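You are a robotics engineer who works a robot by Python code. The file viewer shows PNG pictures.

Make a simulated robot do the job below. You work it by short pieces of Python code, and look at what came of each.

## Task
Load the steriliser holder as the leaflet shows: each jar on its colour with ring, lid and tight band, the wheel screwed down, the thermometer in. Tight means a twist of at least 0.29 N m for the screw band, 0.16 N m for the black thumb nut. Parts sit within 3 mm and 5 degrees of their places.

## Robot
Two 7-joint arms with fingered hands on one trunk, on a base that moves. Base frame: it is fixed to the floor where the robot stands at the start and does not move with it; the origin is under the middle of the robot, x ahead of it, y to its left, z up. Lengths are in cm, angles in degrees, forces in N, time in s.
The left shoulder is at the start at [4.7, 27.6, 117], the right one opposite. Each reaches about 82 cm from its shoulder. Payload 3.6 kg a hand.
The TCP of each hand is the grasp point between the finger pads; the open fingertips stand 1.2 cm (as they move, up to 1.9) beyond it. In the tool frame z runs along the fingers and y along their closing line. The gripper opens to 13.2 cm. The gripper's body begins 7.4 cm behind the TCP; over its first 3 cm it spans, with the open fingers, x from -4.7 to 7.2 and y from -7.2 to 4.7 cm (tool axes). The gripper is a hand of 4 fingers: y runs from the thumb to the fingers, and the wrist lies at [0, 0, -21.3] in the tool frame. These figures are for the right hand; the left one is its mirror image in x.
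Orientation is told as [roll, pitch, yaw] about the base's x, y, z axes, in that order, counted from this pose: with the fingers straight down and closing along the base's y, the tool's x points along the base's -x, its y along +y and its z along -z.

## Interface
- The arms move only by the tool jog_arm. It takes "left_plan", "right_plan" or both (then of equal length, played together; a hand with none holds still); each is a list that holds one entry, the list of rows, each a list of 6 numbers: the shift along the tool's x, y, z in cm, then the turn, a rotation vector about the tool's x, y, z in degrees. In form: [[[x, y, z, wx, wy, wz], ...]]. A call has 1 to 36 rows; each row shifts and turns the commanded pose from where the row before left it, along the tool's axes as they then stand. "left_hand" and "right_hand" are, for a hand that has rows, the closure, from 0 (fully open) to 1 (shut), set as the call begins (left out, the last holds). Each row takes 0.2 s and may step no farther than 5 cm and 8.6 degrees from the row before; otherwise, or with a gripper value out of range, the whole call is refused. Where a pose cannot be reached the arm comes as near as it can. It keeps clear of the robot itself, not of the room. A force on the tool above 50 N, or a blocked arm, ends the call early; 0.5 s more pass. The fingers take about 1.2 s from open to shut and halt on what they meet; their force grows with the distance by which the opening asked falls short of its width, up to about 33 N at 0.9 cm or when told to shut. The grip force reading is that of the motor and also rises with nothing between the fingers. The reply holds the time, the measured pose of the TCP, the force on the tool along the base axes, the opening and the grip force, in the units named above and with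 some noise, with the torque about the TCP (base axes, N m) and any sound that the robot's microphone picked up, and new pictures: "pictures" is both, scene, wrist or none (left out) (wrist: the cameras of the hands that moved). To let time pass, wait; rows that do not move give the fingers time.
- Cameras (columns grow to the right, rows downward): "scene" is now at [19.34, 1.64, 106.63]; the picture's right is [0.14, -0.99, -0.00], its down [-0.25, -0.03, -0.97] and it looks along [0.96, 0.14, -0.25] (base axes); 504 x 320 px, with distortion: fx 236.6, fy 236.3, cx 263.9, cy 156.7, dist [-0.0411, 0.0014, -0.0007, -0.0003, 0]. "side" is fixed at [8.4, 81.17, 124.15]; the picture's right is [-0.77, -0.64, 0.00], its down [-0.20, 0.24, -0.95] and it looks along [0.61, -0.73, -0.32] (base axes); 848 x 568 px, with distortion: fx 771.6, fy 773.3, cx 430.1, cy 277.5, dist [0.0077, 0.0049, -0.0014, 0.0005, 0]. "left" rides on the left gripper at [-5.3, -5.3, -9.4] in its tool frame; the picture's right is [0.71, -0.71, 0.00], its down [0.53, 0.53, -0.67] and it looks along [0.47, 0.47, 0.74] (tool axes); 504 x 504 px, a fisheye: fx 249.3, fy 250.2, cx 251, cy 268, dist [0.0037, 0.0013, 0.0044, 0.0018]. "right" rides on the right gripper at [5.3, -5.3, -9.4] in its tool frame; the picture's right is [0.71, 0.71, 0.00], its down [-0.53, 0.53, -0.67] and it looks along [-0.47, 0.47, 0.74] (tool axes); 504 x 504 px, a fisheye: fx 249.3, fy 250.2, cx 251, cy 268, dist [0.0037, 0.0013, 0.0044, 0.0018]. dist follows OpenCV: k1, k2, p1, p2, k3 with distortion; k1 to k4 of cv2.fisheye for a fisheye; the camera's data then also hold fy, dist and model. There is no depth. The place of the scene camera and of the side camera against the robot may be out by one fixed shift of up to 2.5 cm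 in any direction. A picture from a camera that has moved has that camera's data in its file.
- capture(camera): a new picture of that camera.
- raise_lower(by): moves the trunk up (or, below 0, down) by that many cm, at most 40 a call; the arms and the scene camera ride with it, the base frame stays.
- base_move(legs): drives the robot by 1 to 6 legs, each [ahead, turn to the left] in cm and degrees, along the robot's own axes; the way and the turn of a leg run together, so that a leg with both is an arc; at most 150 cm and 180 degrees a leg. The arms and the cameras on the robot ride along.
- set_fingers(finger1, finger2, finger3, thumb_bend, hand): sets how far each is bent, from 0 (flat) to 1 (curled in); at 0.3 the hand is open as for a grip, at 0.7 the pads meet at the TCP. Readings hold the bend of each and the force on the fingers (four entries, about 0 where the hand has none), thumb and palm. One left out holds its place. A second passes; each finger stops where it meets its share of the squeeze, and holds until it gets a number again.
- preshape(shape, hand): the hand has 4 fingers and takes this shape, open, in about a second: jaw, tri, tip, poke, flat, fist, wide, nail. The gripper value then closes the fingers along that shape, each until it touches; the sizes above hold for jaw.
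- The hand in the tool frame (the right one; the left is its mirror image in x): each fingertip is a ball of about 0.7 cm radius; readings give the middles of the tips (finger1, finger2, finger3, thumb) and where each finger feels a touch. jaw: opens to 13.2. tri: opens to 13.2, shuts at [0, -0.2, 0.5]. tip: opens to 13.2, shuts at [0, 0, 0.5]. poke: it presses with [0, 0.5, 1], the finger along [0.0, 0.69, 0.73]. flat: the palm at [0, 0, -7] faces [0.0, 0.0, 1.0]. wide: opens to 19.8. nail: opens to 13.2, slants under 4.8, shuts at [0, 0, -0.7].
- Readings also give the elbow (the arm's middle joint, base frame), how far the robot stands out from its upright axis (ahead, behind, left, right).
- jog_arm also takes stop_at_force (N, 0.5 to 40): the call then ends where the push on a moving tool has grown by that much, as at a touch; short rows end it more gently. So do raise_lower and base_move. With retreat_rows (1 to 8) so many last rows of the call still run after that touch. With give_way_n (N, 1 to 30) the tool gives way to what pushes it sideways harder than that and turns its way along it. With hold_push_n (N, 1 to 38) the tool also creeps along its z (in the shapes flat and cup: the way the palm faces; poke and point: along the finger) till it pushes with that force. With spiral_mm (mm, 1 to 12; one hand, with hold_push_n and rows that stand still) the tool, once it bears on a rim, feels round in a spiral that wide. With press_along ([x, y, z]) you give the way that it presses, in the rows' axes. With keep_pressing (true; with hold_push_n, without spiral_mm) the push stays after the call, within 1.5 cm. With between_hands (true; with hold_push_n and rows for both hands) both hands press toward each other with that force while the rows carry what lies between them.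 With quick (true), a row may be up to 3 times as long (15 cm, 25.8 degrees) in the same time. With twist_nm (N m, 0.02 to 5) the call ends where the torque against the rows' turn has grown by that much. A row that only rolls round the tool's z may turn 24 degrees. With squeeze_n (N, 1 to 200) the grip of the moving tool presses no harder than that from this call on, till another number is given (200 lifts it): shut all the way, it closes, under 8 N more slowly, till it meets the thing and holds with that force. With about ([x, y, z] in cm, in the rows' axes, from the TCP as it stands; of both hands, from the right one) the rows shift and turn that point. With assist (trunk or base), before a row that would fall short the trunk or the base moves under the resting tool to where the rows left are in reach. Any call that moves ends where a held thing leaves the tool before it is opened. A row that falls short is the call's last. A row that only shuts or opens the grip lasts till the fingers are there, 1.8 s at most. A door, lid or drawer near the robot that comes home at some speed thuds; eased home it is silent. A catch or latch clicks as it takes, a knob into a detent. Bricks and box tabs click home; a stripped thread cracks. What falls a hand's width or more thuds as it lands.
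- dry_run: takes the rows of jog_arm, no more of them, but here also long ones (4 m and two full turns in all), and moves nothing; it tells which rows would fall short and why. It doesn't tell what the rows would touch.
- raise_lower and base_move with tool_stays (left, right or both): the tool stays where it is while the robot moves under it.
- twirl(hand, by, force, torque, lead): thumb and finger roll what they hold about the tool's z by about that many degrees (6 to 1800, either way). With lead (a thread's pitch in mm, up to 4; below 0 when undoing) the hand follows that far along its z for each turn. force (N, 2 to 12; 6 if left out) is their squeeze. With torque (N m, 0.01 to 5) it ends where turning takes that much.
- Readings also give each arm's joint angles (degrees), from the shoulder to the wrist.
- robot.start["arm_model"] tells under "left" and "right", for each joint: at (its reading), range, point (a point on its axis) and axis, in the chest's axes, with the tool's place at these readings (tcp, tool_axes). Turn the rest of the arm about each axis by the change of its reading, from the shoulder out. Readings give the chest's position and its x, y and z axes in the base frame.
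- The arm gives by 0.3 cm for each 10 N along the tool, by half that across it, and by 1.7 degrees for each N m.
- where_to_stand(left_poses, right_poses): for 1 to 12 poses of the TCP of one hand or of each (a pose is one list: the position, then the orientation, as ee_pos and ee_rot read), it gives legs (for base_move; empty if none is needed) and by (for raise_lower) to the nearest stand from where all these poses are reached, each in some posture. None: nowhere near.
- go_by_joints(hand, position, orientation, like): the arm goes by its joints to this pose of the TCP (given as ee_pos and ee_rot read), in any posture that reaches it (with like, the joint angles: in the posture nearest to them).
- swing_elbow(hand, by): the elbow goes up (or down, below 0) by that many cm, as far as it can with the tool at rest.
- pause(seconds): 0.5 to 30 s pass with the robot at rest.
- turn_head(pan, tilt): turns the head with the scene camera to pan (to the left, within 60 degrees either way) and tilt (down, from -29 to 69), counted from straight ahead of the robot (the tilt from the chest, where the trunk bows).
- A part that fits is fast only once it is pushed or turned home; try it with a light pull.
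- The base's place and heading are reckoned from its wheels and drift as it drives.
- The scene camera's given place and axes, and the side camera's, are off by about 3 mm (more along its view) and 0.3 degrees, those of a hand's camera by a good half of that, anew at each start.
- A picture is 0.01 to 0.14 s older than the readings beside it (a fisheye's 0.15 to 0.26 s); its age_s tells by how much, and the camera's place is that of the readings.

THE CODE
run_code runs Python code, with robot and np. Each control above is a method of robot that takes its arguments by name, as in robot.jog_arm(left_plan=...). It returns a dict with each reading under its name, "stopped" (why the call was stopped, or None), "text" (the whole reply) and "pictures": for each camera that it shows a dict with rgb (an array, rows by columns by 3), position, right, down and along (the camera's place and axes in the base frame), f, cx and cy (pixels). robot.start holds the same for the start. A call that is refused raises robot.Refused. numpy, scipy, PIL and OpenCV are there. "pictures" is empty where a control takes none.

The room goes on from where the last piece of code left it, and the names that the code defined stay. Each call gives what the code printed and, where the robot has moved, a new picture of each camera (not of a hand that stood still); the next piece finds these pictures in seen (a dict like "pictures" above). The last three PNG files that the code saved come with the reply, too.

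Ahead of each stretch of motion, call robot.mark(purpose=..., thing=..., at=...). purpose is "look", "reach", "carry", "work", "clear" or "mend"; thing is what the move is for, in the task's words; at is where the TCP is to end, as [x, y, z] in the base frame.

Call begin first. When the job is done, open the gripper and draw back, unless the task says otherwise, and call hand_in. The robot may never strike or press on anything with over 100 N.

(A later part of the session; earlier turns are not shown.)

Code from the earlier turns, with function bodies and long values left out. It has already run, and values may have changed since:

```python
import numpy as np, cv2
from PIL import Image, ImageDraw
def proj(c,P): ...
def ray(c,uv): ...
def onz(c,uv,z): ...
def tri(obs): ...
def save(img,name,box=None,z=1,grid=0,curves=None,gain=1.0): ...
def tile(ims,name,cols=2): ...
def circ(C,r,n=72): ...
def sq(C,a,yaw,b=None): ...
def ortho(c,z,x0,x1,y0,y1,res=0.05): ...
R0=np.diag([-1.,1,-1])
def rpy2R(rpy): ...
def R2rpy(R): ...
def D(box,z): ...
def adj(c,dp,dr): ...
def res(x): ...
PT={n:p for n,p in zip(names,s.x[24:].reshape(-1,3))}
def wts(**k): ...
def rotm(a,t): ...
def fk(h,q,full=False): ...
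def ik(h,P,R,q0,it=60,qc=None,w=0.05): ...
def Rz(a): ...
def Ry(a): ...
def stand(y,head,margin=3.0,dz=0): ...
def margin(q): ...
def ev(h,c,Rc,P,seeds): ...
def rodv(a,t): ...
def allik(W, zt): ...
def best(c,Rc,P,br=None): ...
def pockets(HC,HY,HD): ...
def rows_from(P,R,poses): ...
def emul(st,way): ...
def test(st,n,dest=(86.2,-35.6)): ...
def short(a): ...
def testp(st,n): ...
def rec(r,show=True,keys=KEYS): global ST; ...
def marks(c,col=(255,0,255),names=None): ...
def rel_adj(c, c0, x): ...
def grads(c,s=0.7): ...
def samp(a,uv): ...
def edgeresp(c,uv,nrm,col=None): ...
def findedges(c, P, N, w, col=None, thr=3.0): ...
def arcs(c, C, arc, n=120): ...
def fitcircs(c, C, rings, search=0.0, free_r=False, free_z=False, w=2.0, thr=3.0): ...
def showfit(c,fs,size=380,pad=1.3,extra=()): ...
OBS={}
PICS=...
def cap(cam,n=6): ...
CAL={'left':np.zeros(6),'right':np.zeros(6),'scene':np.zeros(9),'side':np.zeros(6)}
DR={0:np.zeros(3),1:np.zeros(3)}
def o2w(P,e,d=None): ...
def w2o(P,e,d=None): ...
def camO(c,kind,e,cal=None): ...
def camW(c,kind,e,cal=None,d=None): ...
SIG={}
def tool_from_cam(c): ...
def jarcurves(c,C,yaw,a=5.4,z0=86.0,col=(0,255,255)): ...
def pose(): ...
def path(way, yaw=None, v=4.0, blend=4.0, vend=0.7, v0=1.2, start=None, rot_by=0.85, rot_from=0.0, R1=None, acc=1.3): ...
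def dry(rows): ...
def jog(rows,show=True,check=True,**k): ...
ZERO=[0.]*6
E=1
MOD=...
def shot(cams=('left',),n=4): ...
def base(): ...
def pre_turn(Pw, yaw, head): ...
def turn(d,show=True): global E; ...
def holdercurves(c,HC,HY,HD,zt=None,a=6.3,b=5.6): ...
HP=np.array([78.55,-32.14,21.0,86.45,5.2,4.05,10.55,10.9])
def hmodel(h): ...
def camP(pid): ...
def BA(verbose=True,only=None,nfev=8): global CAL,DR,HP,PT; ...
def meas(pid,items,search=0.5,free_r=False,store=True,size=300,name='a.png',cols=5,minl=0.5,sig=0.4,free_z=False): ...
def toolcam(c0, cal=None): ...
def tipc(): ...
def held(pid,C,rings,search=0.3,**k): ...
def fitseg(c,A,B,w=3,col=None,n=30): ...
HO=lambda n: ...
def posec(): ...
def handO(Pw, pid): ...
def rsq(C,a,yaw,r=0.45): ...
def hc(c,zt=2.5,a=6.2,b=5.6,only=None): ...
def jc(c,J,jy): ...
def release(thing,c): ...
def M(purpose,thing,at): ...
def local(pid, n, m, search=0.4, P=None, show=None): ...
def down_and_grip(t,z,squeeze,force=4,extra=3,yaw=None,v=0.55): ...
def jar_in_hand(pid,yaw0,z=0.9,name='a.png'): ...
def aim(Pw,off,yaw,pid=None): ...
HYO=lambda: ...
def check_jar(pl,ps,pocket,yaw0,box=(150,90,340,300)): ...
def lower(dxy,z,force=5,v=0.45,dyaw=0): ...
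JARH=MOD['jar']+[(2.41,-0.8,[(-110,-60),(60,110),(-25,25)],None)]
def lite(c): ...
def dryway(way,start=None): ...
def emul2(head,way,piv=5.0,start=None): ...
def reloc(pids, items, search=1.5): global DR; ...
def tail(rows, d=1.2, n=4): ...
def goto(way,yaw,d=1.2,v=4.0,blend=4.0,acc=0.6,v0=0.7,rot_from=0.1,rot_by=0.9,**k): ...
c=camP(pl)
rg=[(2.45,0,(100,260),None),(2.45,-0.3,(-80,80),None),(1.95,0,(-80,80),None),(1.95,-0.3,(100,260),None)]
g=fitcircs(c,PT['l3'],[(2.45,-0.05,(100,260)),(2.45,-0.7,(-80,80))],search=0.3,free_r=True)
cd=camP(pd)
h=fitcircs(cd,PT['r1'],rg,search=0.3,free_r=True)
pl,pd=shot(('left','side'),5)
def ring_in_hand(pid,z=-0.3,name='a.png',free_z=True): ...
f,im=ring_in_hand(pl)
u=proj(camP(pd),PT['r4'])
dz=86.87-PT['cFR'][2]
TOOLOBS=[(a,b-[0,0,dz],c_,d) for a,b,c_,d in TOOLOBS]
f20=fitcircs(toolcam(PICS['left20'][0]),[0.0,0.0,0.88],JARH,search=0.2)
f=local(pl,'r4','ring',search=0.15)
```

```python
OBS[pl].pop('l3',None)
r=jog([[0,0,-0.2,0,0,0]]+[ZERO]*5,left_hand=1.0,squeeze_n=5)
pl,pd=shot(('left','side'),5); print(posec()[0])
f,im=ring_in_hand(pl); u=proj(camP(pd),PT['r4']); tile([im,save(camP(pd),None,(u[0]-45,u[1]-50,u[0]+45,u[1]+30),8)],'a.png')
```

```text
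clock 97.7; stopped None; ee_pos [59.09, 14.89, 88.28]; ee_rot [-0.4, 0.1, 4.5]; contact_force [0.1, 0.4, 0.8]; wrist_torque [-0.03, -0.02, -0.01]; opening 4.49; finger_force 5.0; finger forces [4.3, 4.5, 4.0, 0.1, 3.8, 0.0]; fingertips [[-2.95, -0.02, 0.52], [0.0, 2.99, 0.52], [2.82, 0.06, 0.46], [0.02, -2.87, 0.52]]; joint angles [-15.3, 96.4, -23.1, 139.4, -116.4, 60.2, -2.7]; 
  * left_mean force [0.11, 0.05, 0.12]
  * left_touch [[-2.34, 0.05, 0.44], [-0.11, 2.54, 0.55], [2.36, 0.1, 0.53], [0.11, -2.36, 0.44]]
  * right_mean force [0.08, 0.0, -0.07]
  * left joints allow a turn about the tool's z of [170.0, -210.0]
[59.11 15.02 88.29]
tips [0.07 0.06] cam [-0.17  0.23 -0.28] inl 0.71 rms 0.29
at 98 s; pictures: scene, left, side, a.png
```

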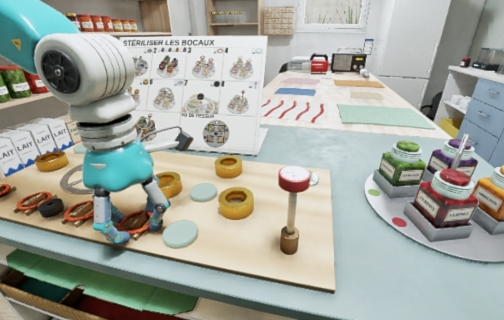

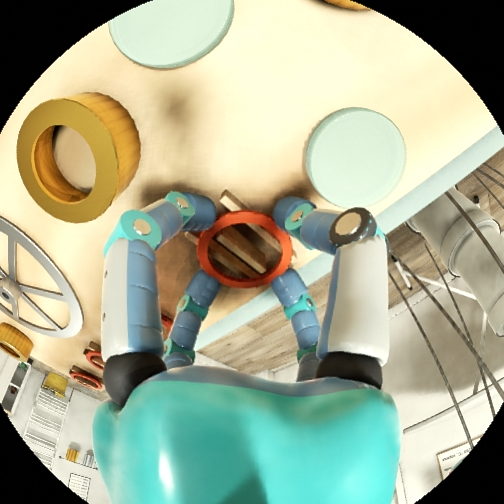

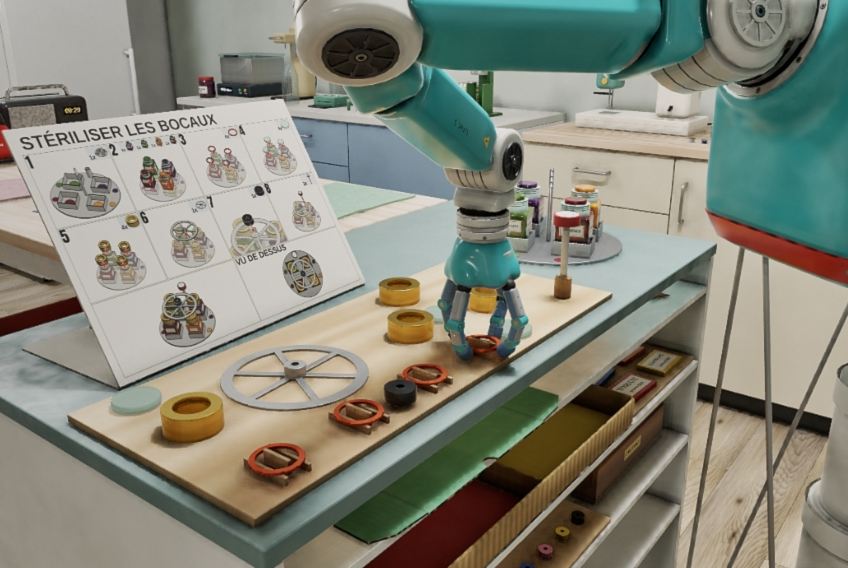

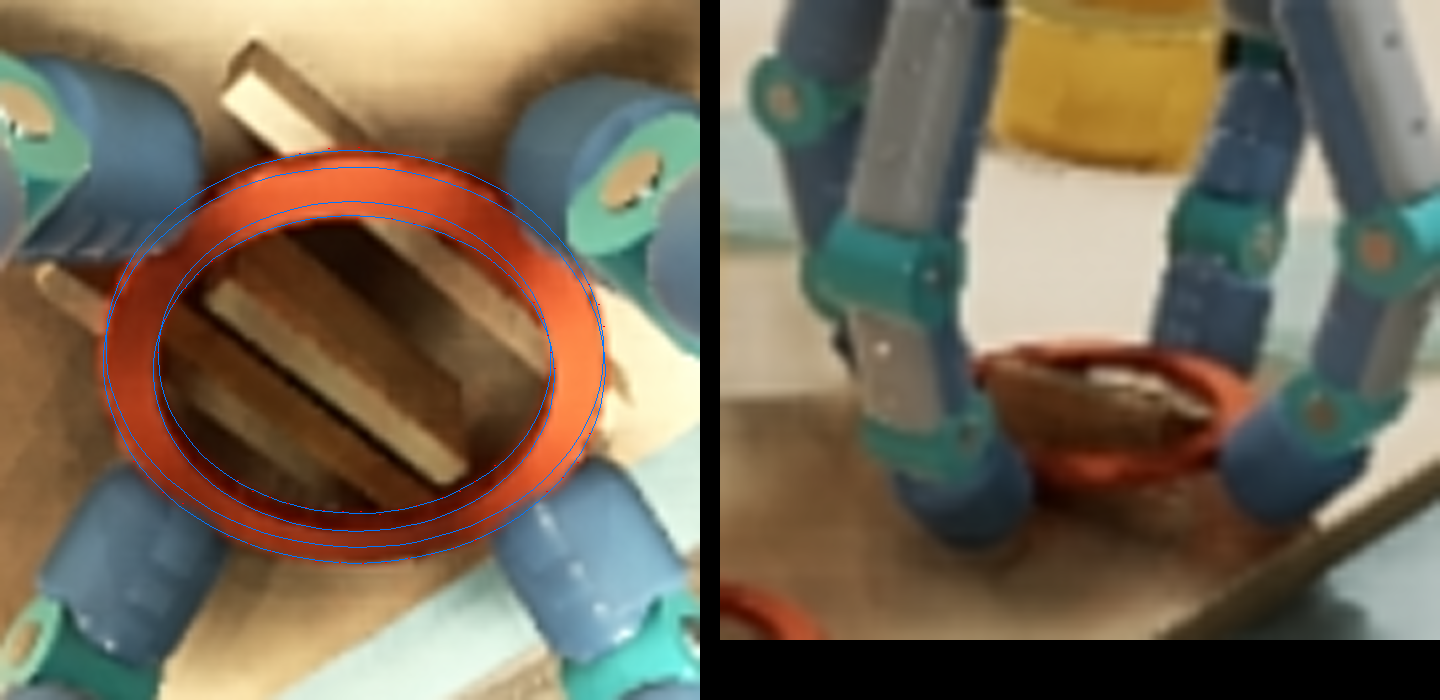

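```python
yaw=HYO(); t=aim(PT['Jr'],[0.0,0.1],yaw); print(t,yaw); p,R=posec()
M('carry','ring',[t[0],t[1],95.9])
r=goto([[p[0],p[1],92],[70,4,100.5],[t[0],t[1],101.5],[t[0],t[1],97.1]],yaw,blend=3.5,rot_from=0.2)
pl,ps,pd=shot(('left','scene','side'),6)
u=proj(camP(pd),PT['Jr']); v=proj(camP(ps),PT['Jr'])
tile([save(camP(pl),None,(170,160,320,310),5),save(camP(pd),None,(u[0]-30,u[1]-35,u[0]+30,u[1]+25),12.5),save(camP(ps),None,(v[0]-37,v[1]-45,v[0]+37,v[1]+30),10)],'a.png')
```

```text
[ 72.58 -28.43   0.  ] 22.4122587592533
clock 102.8; stopped None; ee_pos [72.52, -28.54, 97.15]; ee_rot [0.1, -0.1, 22.2]; contact_force [0.2, 0.2, 0.4]; wrist_torque [0.03, 0.0, 0.0]; opening 4.48; finger_force 5.1; finger forces [4.1, 3.7, 3.6, 0.1, 3.6, 0.1]; fingertips [[-2.95, -0.02, 0.52], [0.0, 2.99, 0.52], [2.82, 0.06, 0.46], [0.02, -2.87, 0.52]]; joint angles [72.0, 27.0, -58.8, 69.6, -107.3, 94.6, 16.3]; 
  * left_touch [[-2.38, -0.01, 0.44], [-0.05, 2.58, 0.48], [2.36, 0.08, 0.52], [0.17, -2.27, 0.45]]
  * left joints allow a turn about the tool's z of [190.0, -160.0]
rows 23 cam tcp [ 72.38 -28.51  97.17] [ 0.1  -0.15 22.19]
at 103 s; pictures: scene, left, side, a.png
```

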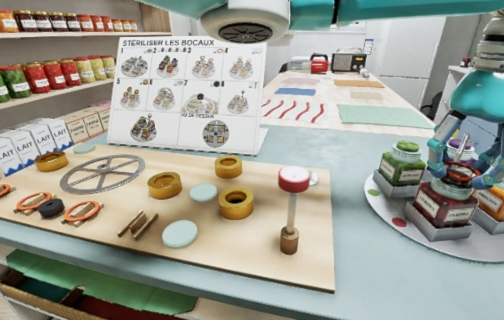

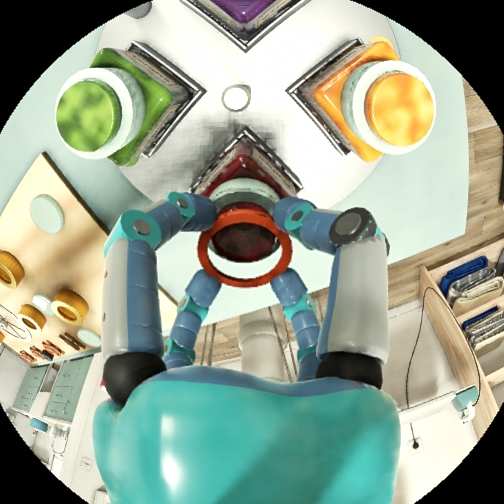

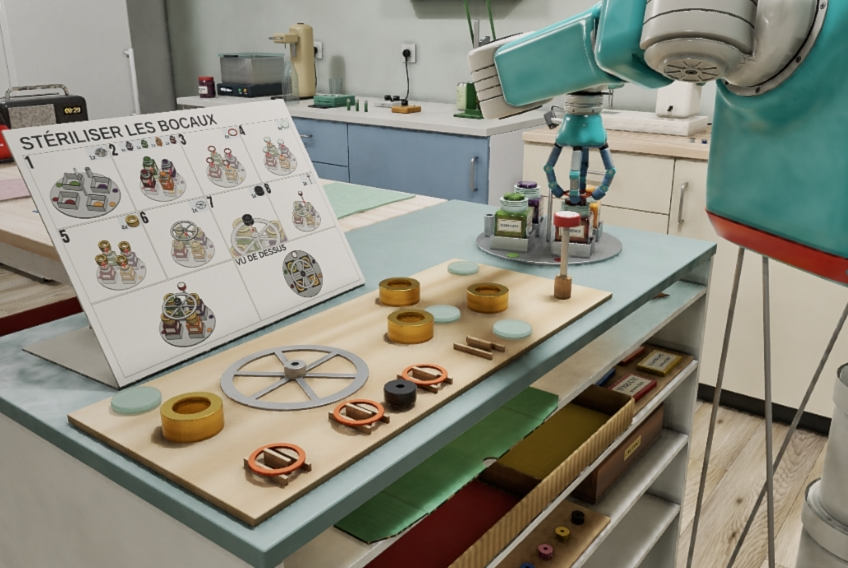

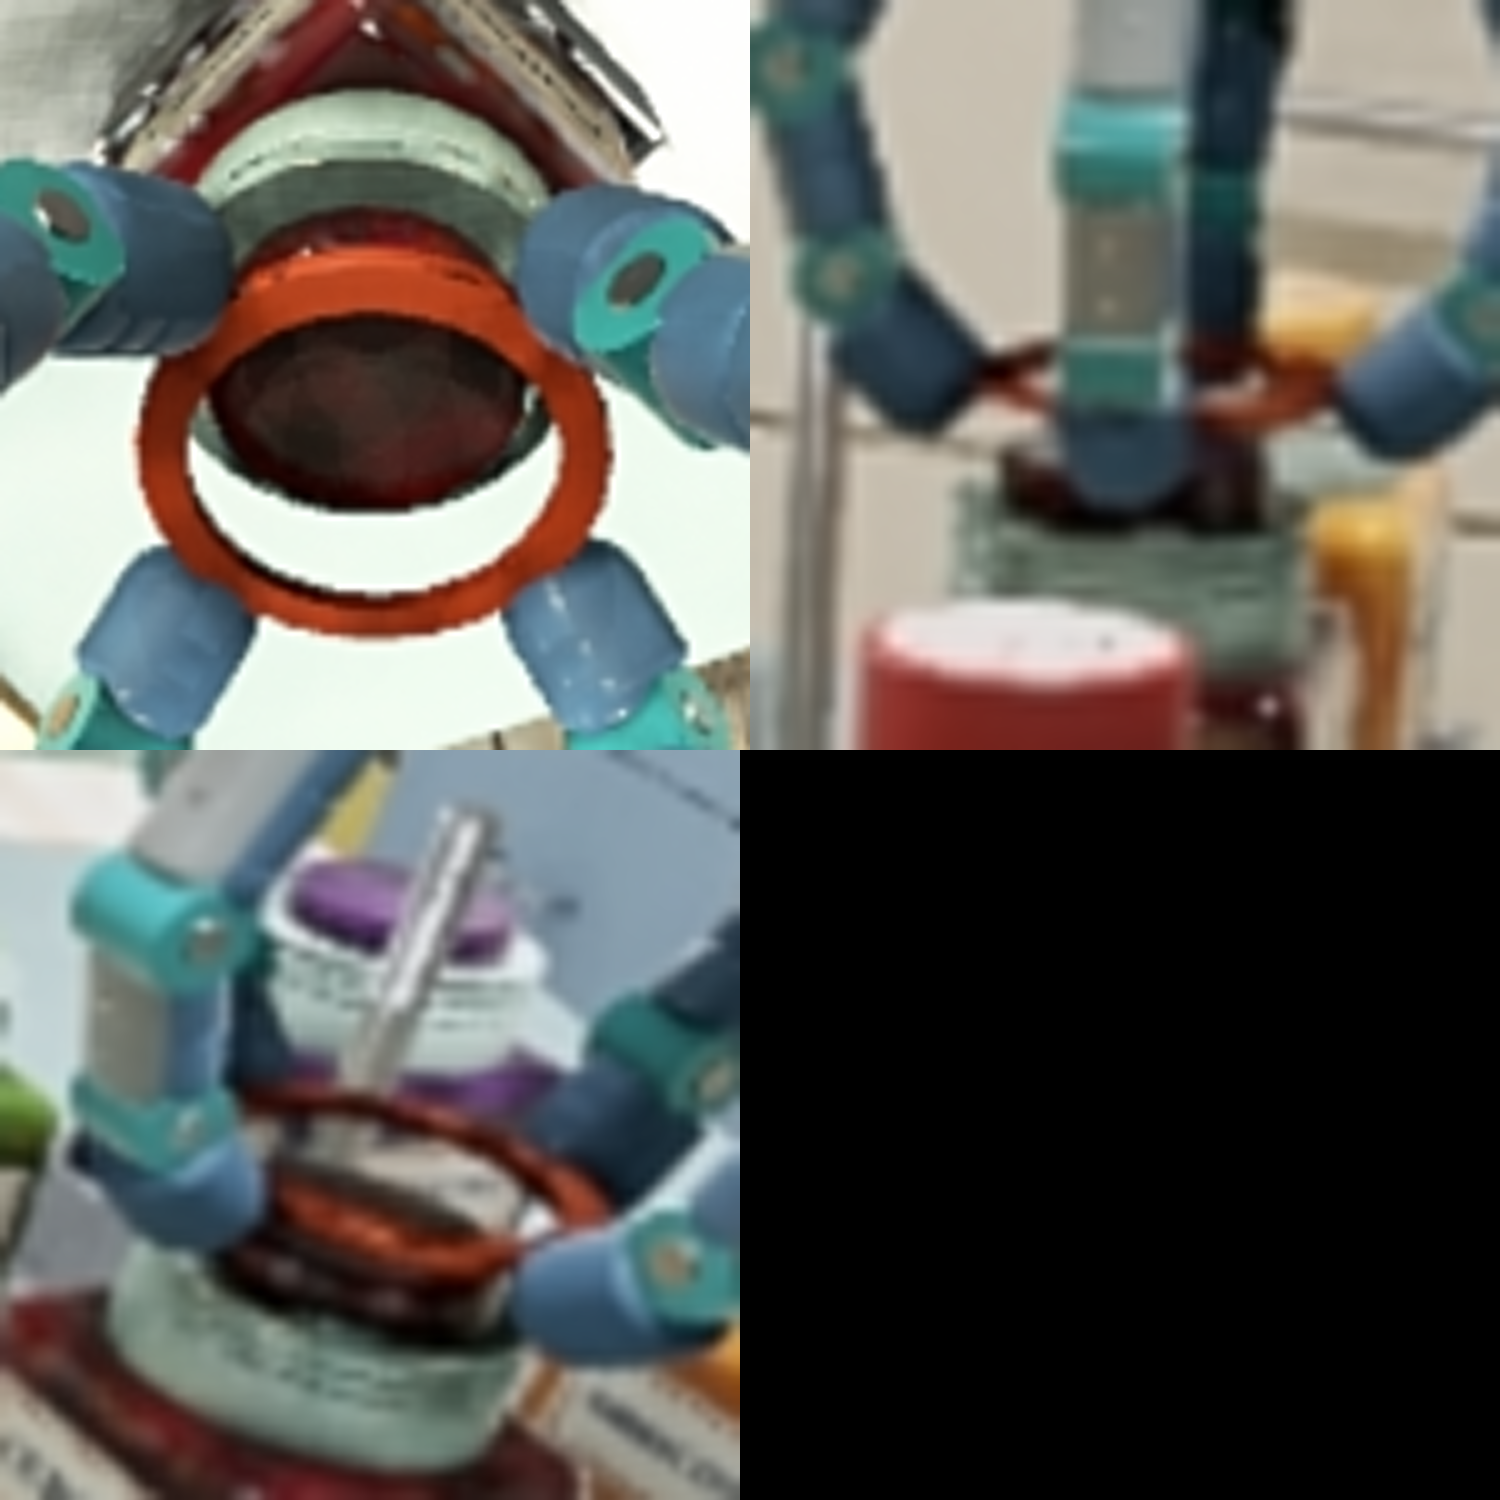

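```python
o=meas(pl,[('Jg','jar'),('Jo','jar')],minl=0.5,name=None,search=0.4)
f=fitcircs(camP(pl),PT['rod'],[(0.3,0)],search=0.4,free_r=True); print('rod',f['C'],f['r'],f['inl']); OBS[pl]['rod']=f['uv']; SIG[(pl,'rod')]=1.5
JUNDER=[(1.74,-0.1,(130,230),None),(1.85,-0.75,(-45,45),None),(2.41,-0.77,[(-50,50),(100,135),(225,260)],None)]
c=camP(pl); g=fitcircs(c,PT['Jr'],JUNDER,search=0.35); print('Jr',g['C'],g['inl']); OBS[pl]['Jr']=g['uv']; SIG[(pl,'Jr')]=0.5
BA(only=[pl]); print(PT['Jr'],PT['Jg'],PT['Jo'],PT['rod'])
RINGH=[(2.44,-0.02,[(60,115),(155,205),(245,300)],None),(2.45,-0.28,(-30,30),None),(1.94,-0.02,(-100,100),None),(1.93,-0.28,(110,250),None)]
ct=toolcam(PICS[pl][0])
for kw in [dict(),dict(free_z=True),dict(free_r=True)]:
    f=fitcircs(ct,[0,0.1,-0.25],RINGH,search=0.25,**kw); print('ring',f['C'],f['r'],f['inl'],f['rms'])
p,R=tool_from_cam(PICS[pl][0]); Jt=R0@R.T@(handO(PT['Jr'],pl)-p); print('jar in tool',Jt)
for kw in [dict(free_z=True),dict(free_r=True),dict()]:
    g=fitcircs(ct,Jt,JUNDER,search=0.2,**kw); print('jar',g['C'],g['r'],g['inl'],g['rms'])
showfit(ct,[f,g],900,1.15).save('a.png')
```

```text
Jg [ 81.65 -25.15  95.91] d [ 0.   -0.06]  inl 0.97 rms 0.17
Jo [ 75.79 -38.82  95.91] d [-0.08 -0.23]  inl 0.97 rms 0.20
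rod [ 78.65 -32.01  99.64] [0.31] 1.0
Jr [ 72.   -29.06  95.91] 0.6885245901639344
CAL left [ 0.26 -0.03 -0.35 -0.03  0.19 -0.04] sd [0.02 0.02 0.06 0.06 0.05 0.05] it 3
DR [-0.15  0.23 -0.97] HP [ 78.72 -31.93  21.38  86.75   5.19   3.99  10.38  10.78] sd z 0.05
left27 rms 0.14 [ 0.01  0.08 -0.06  0.02 -0.   -0.  ] {}
[ 72.12 -28.99  95.94] [ 81.71 -25.11  95.94] [ 75.89 -38.69  95.94] [ 78.72 -31.93  99.66]
ring [-0.13  0.19 -0.25] [2.44 2.45 1.94 1.93] 0.8518518518518519 0.269373375966788
ring [-0.14  0.21 -0.27] [2.44 2.45 1.94 1.93] 0.8571428571428571 0.25919966299744246
ring [-0.1   0.17 -0.25] [2.44 2.45 1.9  1.96] 0.9629629629629629 0.23007832164702324
jar in tool [ 0.2   0.01 -1.16]
jar [ 0.2   0.01 -1.15] [1.74 1.85 2.41] 0.7213114754098361 0.2530148022842867
jar [ 0.23 -0.02 -1.16] [1.8  1.8  2.36] 0.819672131147541 0.24913414513902926
jar [ 0.19  0.02 -1.16] [1.74 1.85 2.41] 0.7213114754098361 0.26811081672764275
at 103 s; pictures: a.png
```

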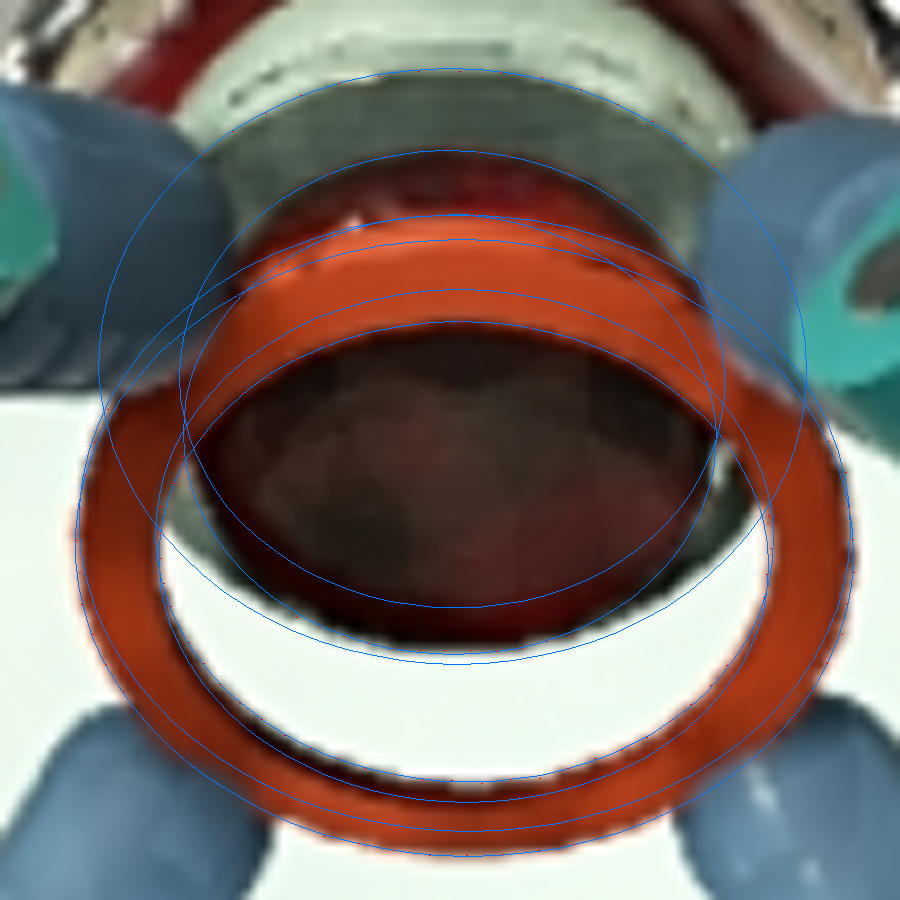

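```python
def seat(dt,first,total,force=2.5,step=0.16,n1=3,**k):
    # dt: correction in the tool's level axes (z-up frame); first: descent during which it is made
    p,R=posec(); dn=R.T@np.array([0,0,-1.]); d=R0@np.r_[dt[:2],0]
    w=np.array([0.4,0.4,0.2]) if n1==3 else np.ones(n1)/n1
    rows=[[float(v) for v in np.r_[d*x+dn*first/n1,0,0,0]] for x in w]
    n=max(int(np.ceil((total-first)/step)),1); rows+=[[float(v) for v in np.r_[dn*(total-first)/n,0,0,0]]]*n
    r=jog(rows,stop_at_force=force,**k); q,R2=posec(); print('cam tcp',q,R2rpy(R2),'moved (tool level)',R0@R.T@(q-p)); return r
r=seat([0.32,-0.17],0.33,1.25)
pl,ps,pd=shot(('left','scene','side'),6)
def views(n,pl,ps,pd,name='a.png'):
    u=proj(camP(pd),PT[n]); v=proj(camP(ps),PT[n])
    tile([save(camP(pl),None,(170,160,320,310),3.4),save(camP(pd),None,(u[0]-25,u[1]-28,u[0]+25,u[1]+22),10.2),save(camP(ps),None,(v[0]-32,v[1]-36,v[0]+32,v[1]+28),8)],name,3)
views('Jr',pl,ps,pd)
```

```text
clock 105.1; stopped None; ee_pos [72.89, -28.48, 96.0]; ee_rot [0.1, -0.1, 22.2]; contact_force [-0.4, 0.0, 0.6]; wrist_torque [-0.01, 0.04, 0.0]; opening 4.52; finger_force 4.8; finger forces [4.4, 3.9, 4.1, 0.0, 3.5, 0.0]; fingertips [[-2.84, 0.03, 0.42], [0.0, 2.99, 0.52], [2.82, 0.06, 0.46], [0.02, -2.87, 0.52]]; joint angles [71.5, 26.5, -59.4, 67.8, -107.8, 93.2, 15.1]; 
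  * left_touch [[-2.36, -0.12, 0.38], [-0.11, 2.54, 0.51], [2.4, 0.06, 0.49], [0.09, -2.26, 0.5]]
  * left joints allow a turn about the tool's z of [190.0, -170.0]
cam tcp [ 72.93 -28.49  95.94] [ 0.24 -0.05 22.14] moved (tool level) [ 0.51 -0.19 -1.23]
at 105 s; pictures: scene, left, side, a.png
```

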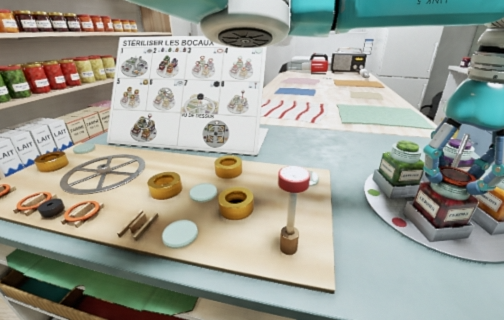

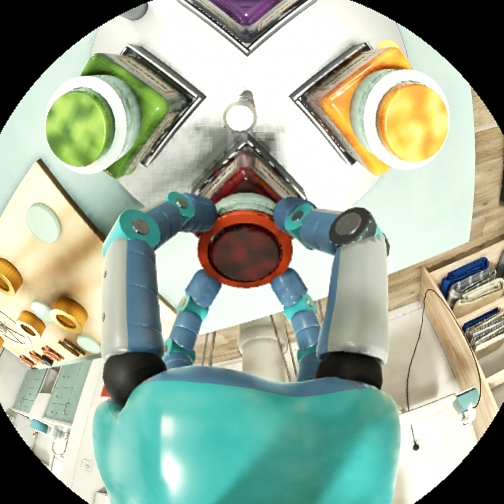

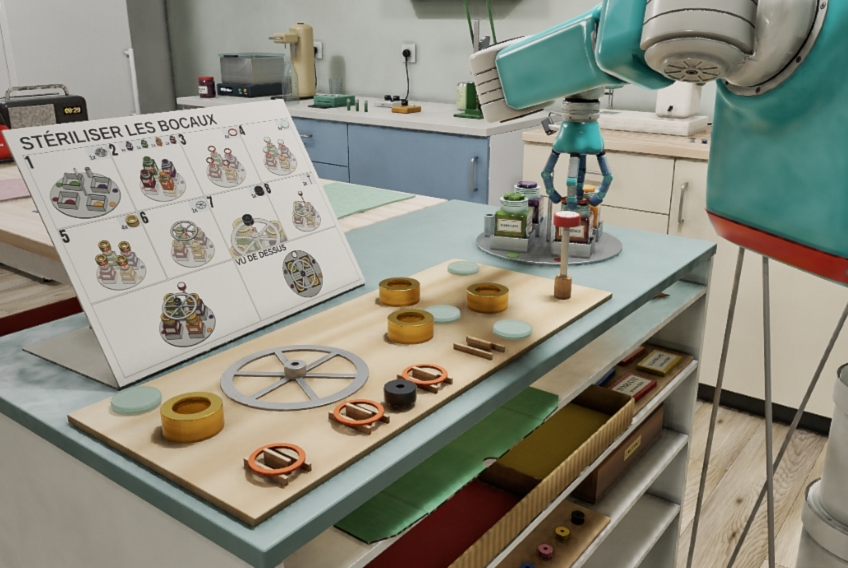

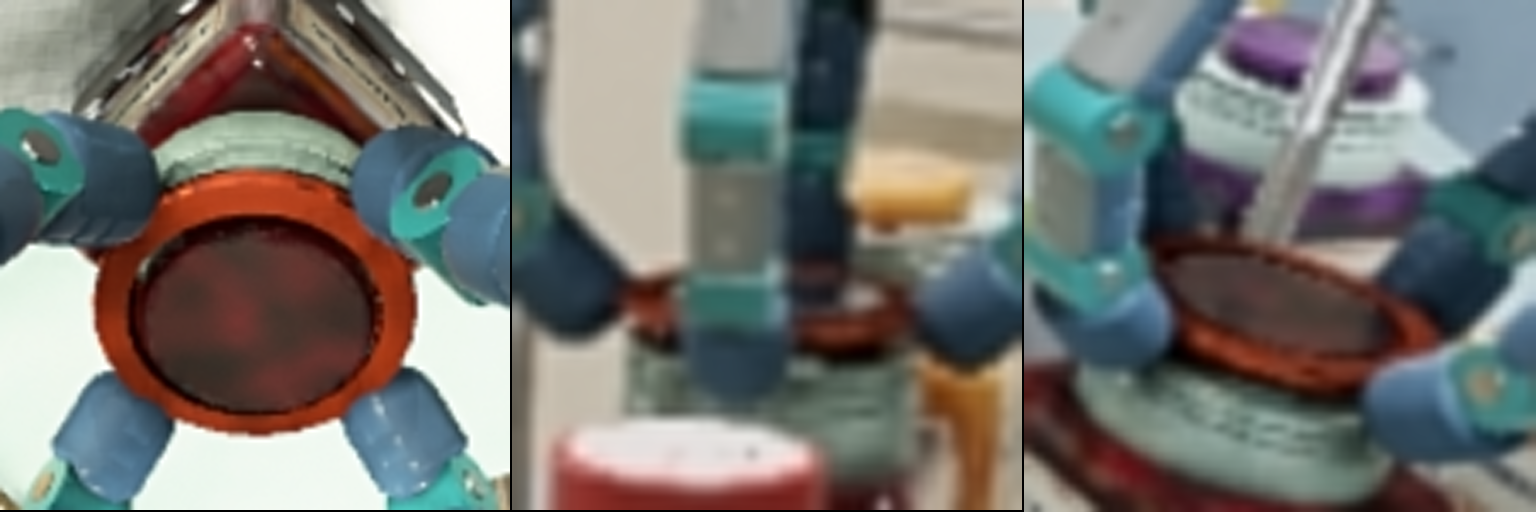

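```python
r=release('ring',0.54)
pl,ps,pd=shot(('left','scene','side'),6); views('Jr',pl,ps,pd)
ims=[]
for pid,n in [('left24','r4'),('left25','r4'),('side0','r3'),('left0','r3')]:
    P=PT[n]; im=save(ortho(camP(pid),87.7,P[0]-4.5,P[0]+4.5,P[1]-4.5,P[1]+4.5,0.0235),None); d=ImageDraw.Draw(im); k=1/0.0235
    for yy in (-1.25,1.25): d.line([((4.5-p[1])*k,(4.5-p[0])*k) for p in sq(Rz(3.25)@[0,yy,0],5.9,3.25,0.4)],fill=(0,0,255))
    ims.append(im)
tile(ims,'b.png',4); print(PT['r3'],PT['r2'],PT['nut'],PT['hub'])
```

```text
opened 106.2 5.97 [0.0, 0.0, 0.0, 0.1, 0.0, 0.0] [0.1, 0.1, 0.5] [[-3.67, 0.0, 0.47], [0.03, 3.55, 0.46], [3.66, 0.02, 0.55], [-0.05, -3.73, 0.48]]
[58.7  25.09 88.02] [58.2  35.63 88.01] [57.57 30.35 88.88] [70.48 33.15 88.5 ]
at 106 s; pictures: scene, left, side, a.png, b.png
```

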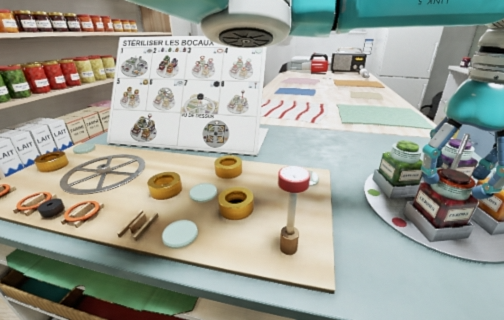

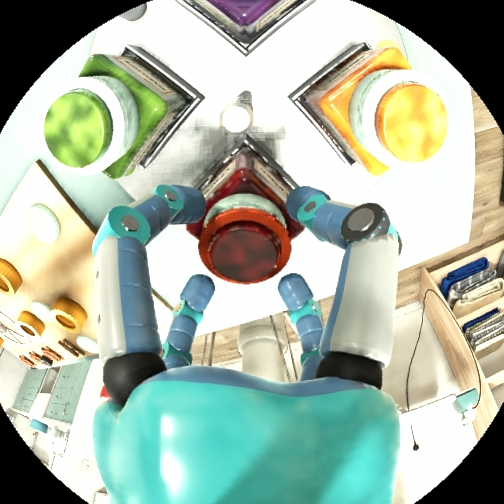

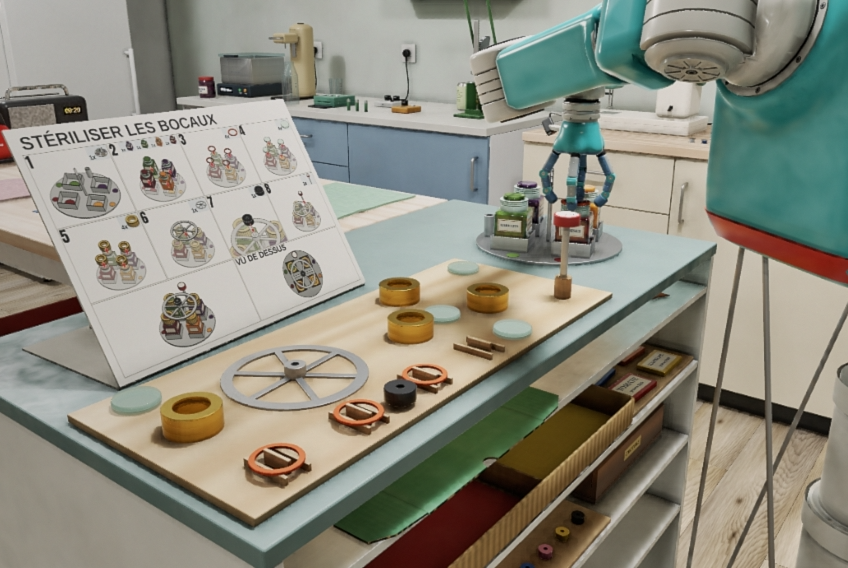

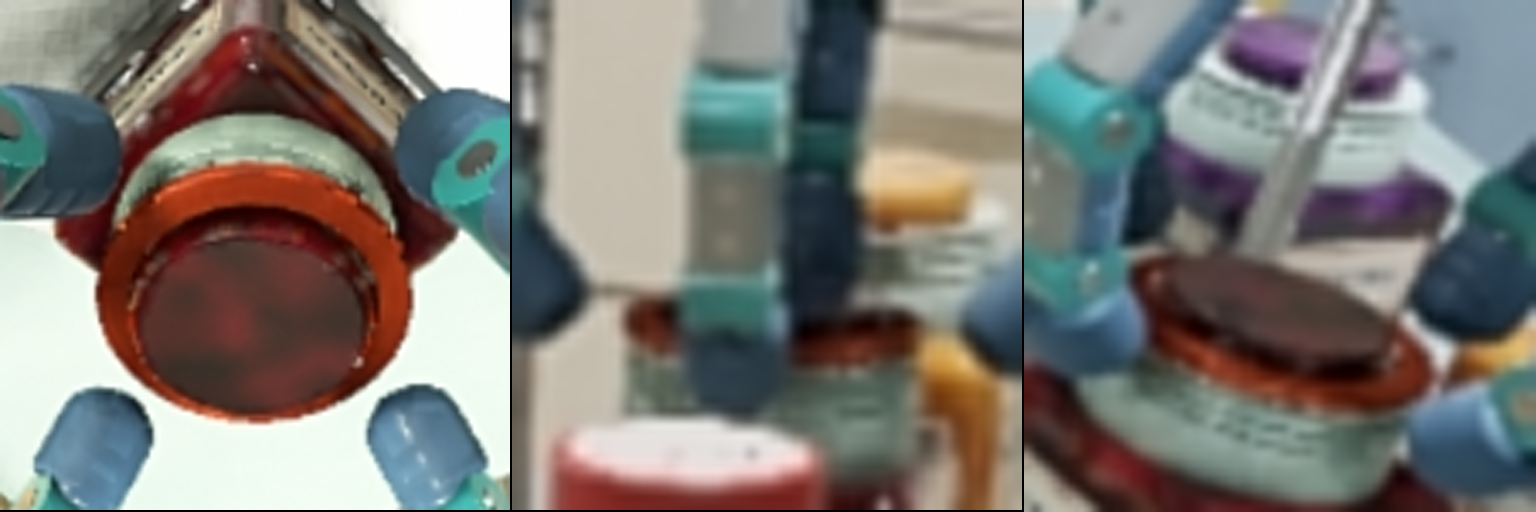

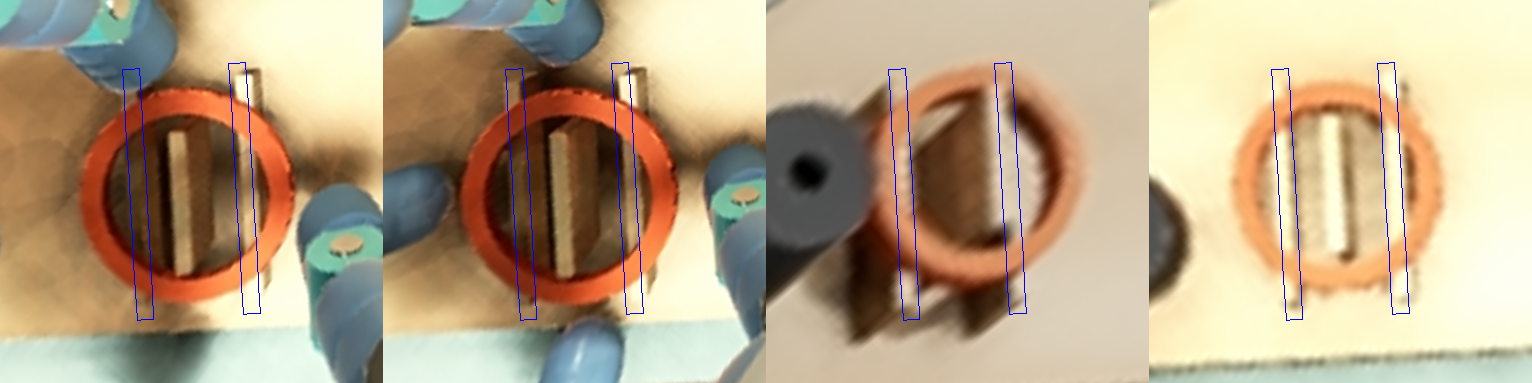

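```python
BY=lambda: 3.25-DR[E][2]
p,R=posec(); t=w2o(PT['r3'],E); tj=w2o(PT['Jg'],E); y=BY()+45; print(t,tj)
a=dryway([[p[0],p[1],101,22],[69,4,101,35],[t[0]+1,t[1]-2,95,y],[t[0],t[1],88.2,y],[t[0],t[1],92,y],[72,6,99,35],[tj[0],tj[1],101,22],[tj[0],tj[1],95.6,22]]); print(a)
if not a:
    M('reach','ring',[t[0],t[1],88.35])
    r=goto([[p[0],p[1],101.3],[69,2,101],[t[0],t[1],95],[t[0],t[1],90.6]],y,rot_from=0.25,rot_by=0.85)
    pl=shot(); f=local(pl,'r3','ring',search=0.4,show='a.png')
```

```text
[58.24 25.51 88.02] [ 82.1  -24.29  95.94]
None
clock 111.7; stopped None; ee_pos [58.06, 25.38, 90.36]; ee_rot [-0.2, -0.2, 49.4]; contact_force [0.5, -0.4, 0.1]; wrist_torque [0.01, -0.02, 0.0]; opening 6.02; finger_force 0.0; finger forces [0.0, 0.1, 0.0, 0.0, 0.0, 0.1]; fingertips [[-3.67, 0.0, 0.47], [-0.02, 3.67, 0.61], [3.66, 0.02, 0.55], [-0.05, -3.73, 0.48]]; joint angles [11.8, 123.9, -73.2, 138.4, -113.3, 26.4, 30.6]; 
  * left joints allow a turn about the tool's z of [260.0, -140.0]
rows 25 cam tcp [57.94 25.57 90.45] [-0.21 -0.02 49.48]
local r3 [58.36 25.51 88.02] inl 0.86
at 112 s; pictures: scene, left, side, a.png
```

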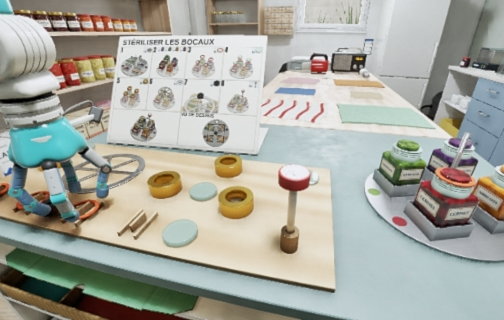

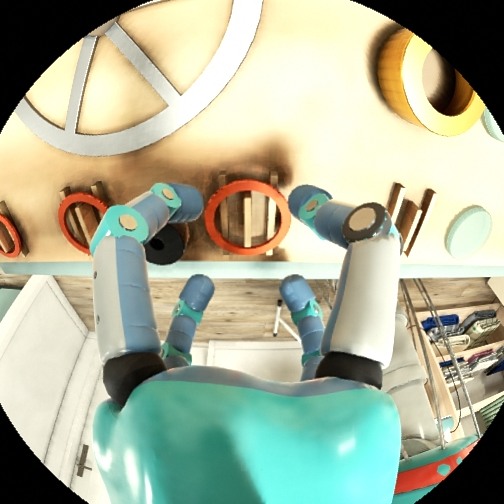

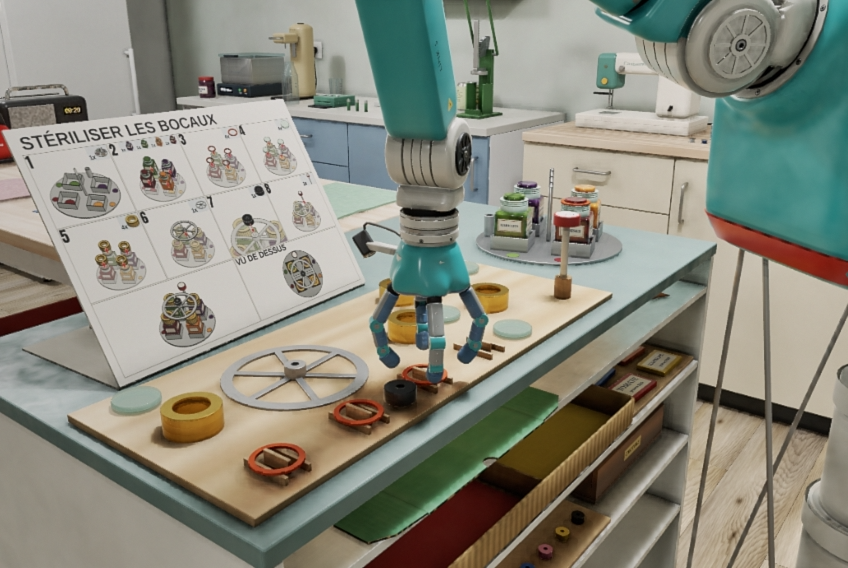

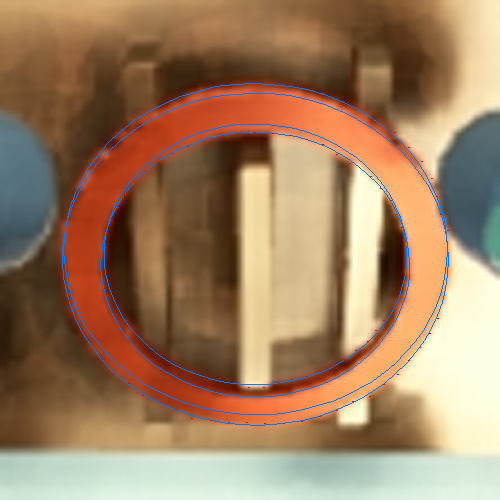

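```python
OBS[pl]={'r3':f['uv']}; SIG[(pl,'r3')]=0.5
o=meas(pl,[('l3','lid')],search=0.4,name=None,store=False)
r=down_and_grip(f['C'],88.42,5,force=3,v=0.4,extra=4)
pl=shot(); f,im=ring_in_hand(pl); im.save('a.png')
```

```text
l3 [59.55  7.39 87.61] d [ 0.14 -0.12]  inl 0.92 rms 0.29
clock 113.2; stopped None; ee_pos [58.48, 25.59, 88.28]; ee_rot [-0.2, -0.1, 49.5]; contact_force [-0.8, 0.7, -0.2]; wrist_torque [-0.02, -0.02, 0.01]; opening 6.02; finger_force 0.1; finger forces [0.0, 0.1, 0.0, 0.0, 0.1, 0.0]; fingertips [[-3.67, 0.0, 0.47], [-0.02, 3.67, 0.61], [3.66, 0.02, 0.55], [-0.05, -3.73, 0.48]]; joint angles [11.5, 119.5, -73.6, 135.6, -117.0, 27.5, 33.3]; 
  * left joints allow a turn about the tool's z of [210.0, -140.0]
clock 115.2; stopped None; ee_pos [58.55, 25.61, 88.49]; ee_rot [-0.1, -0.2, 49.3]; contact_force [-0.1, -0.4, 1.0]; wrist_torque [-0.05, -0.01, -0.05]; opening 4.5; finger_force 5.3; finger forces [3.8, 4.4, 4.2, 0.0, 5.1, 0.0]; fingertips [[-2.82, -0.04, 0.52], [0.0, 2.81, 0.46], [2.83, 0.01, 0.48], [0.0, -2.75, 0.44]]; joint angles [11.5, 119.5, -73.6, 135.8, -117.4, 27.5, 33.5]; 
  * left_mean force [0.31, -0.68, 0.68]
  * left_touch [[-2.45, 0.02, 0.56], [0.22, 2.44, 0.55], [2.4, 0.14, 0.46], [-0.15, -2.52, 0.57]]
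  * right_mean force [0.09, -0.01, -0.01]
  * left joints allow a turn about the tool's z of [210.0, -140.0]
cam tcp [58.48 25.5  88.35]
tips [-0.01  0.03] cam [-0.19  0.15 -0.42] inl 0.70 rms 0.28
at 115 s; pictures: scene, left, side, a.png
```

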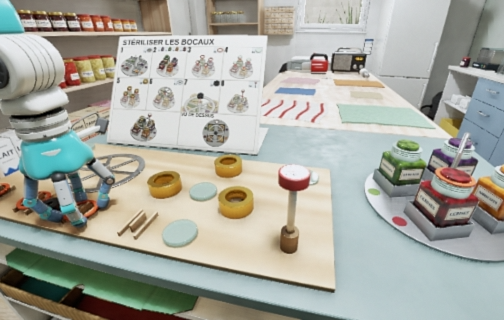

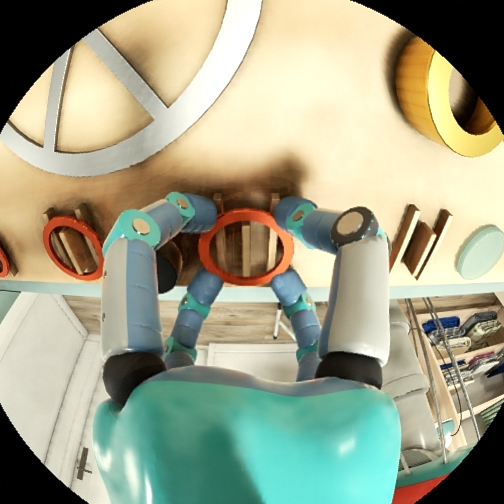

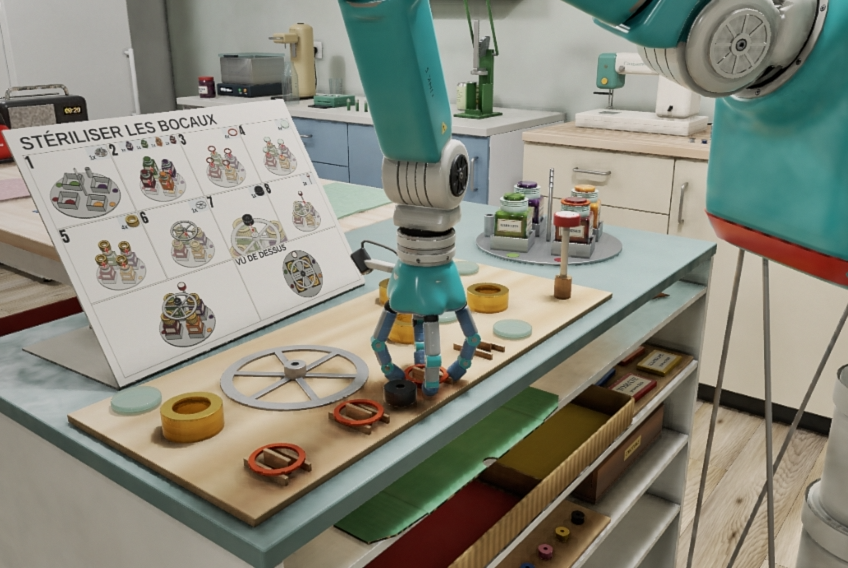

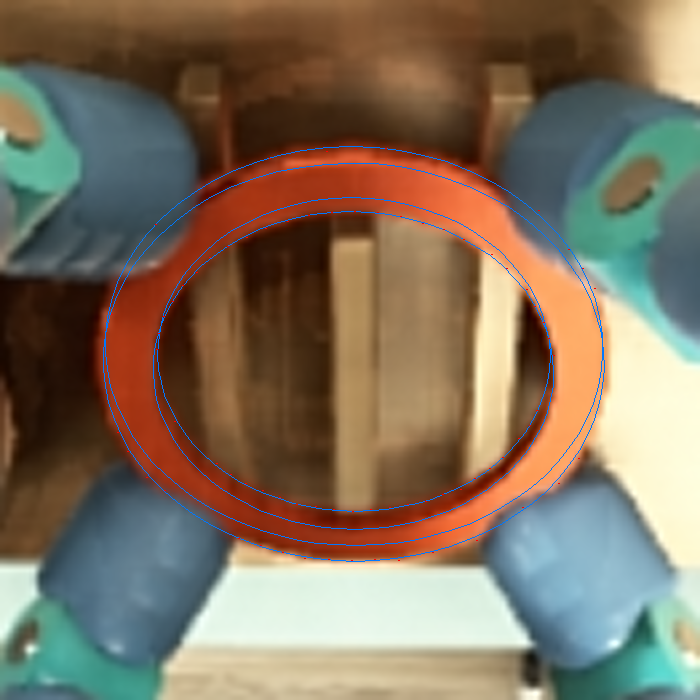

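```python
def align_ring(n,others,z0=-0.33):
    global pl,ps,pd
    pl,ps,pd=shot(('left','scene','side'),6)
    if others: meas(pl,others,minl=0.6,name=None,search=0.5); BA(only=[pl])
    ct=toolcam(PICS[pl][0]); f=fitcircs(ct,[-0.1,0.13,z0],RINGH,search=0.25,free_z=True); print('ring',f['C'],'inl %.2f rms %.2f'%(f['inl'],f['rms']),'tips',tipc())
    p,R=tool_from_cam(PICS[pl][0]); Jt=R0@R.T@(handO(PT[n],pl)-p); print('jar by model',Jt)
    g=fitcircs(ct,Jt,JUNDER,search=0.4,free_z=True); print('jar free z',g['C'],'inl %.2f'%g['inl'])
    g=fitcircs(ct,Jt,JUNDER,search=0.4); print('jar',g['C'],'inl %.2f rms %.2f'%(g['inl'],g['rms']),'-> move',g['C']-f['C'])
    u=proj(camP(pd),PT[n]); v=proj(camP(ps),PT[n])
    tile([showfit(ct,[f,g],520,1.15),save(camP(pd),None,(u[0]-25,u[1]-28,u[0]+25,u[1]+22),10.2),save(camP(ps),None,(v[0]-32,v[1]-36,v[0]+32,v[1]+28),8)],'a.png',3)
    return f,g
yaw=HYO(); t=aim(PT['Jg'],[-0.12,0.13],yaw,'left27'); print(t,yaw); p,R=posec()
M('carry','ring',[t[0],t[1],95.9])
r=goto([[p[0],p[1],92.5],[72,3,99.5],[t[0],t[1],101.3],[t[0],t[1],97.3]],yaw,blend=3.5,rot_from=0.2)
f,g=align_ring('Jg',[('tube','tube'),('Jp','jar'),('Jo','jar')])
```

```text
[ 82.25 -24.44   0.06] 22.35269309800106
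clock 120.5; stopped None; ee_pos [82.33, -24.55, 97.03]; ee_rot [0.3, 0.0, 22.2]; contact_force [-1.3, -0.9, 0.2]; wrist_torque [0.01, -0.02, -0.03]; opening 4.46; finger_force 5.6; finger forces [3.8, 4.2, 3.7, 0.1, 4.0, 0.1]; fingertips [[-2.82, -0.04, 0.52], [0.0, 2.81, 0.46], [2.83, 0.01, 0.48], [0.0, -2.75, 0.44]]; joint angles [75.3, 29.1, -60.1, 49.6, -104.4, 90.6, -3.5]; 
  * left_touch [[-2.31, -0.03, 0.52], [0.03, 2.42, 0.53], [2.21, -0.01, 0.54], [-0.02, -2.42, 0.57]]
  * left joints allow a turn about the tool's z of [170.0, -180.0]
rows 25 cam tcp [ 82.27 -24.57  96.9 ] [ 0.38 -0.1  22.2 ]
tube [ 88.9  -28.16  90.64] d [ 0.15 -0.17]  inl 1.00 rms 0.22
Jp [ 85.75 -34.96  95.84] d [ 0.29 -0.02]  inl 0.62 rms 0.28
Jo [ 76.27 -38.53  95.94] d [0.38 0.15]  inl 0.55 rms 0.28
CAL left [ 0.26 -0.03 -0.36 -0.03  0.18 -0.03] sd [0.02 0.02 0.06 0.06 0.05 0.05] it 4
DR [-0.17  0.23 -0.96] HP [ 78.74 -31.96  21.37  86.75   5.19   4.    10.39  10.79] sd z 0.05
left32 rms 0.28 [-0.08  0.09  0.    0.02  0.02  0.  ] {}
ring [-0.11  0.1  -0.38] inl 0.89 rms 0.33 tips [-0.01  0.03]
jar by model [ 0.01  0.17 -0.96]
jar free z [-0.09  0.14 -1.3 ] inl 0.61
jar [-0.07 -0.09 -0.96] inl 0.47 rms 0.37 -> move [ 0.04 -0.19 -0.59]
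at 121 s; pictures: scene, left, side, a.png
```

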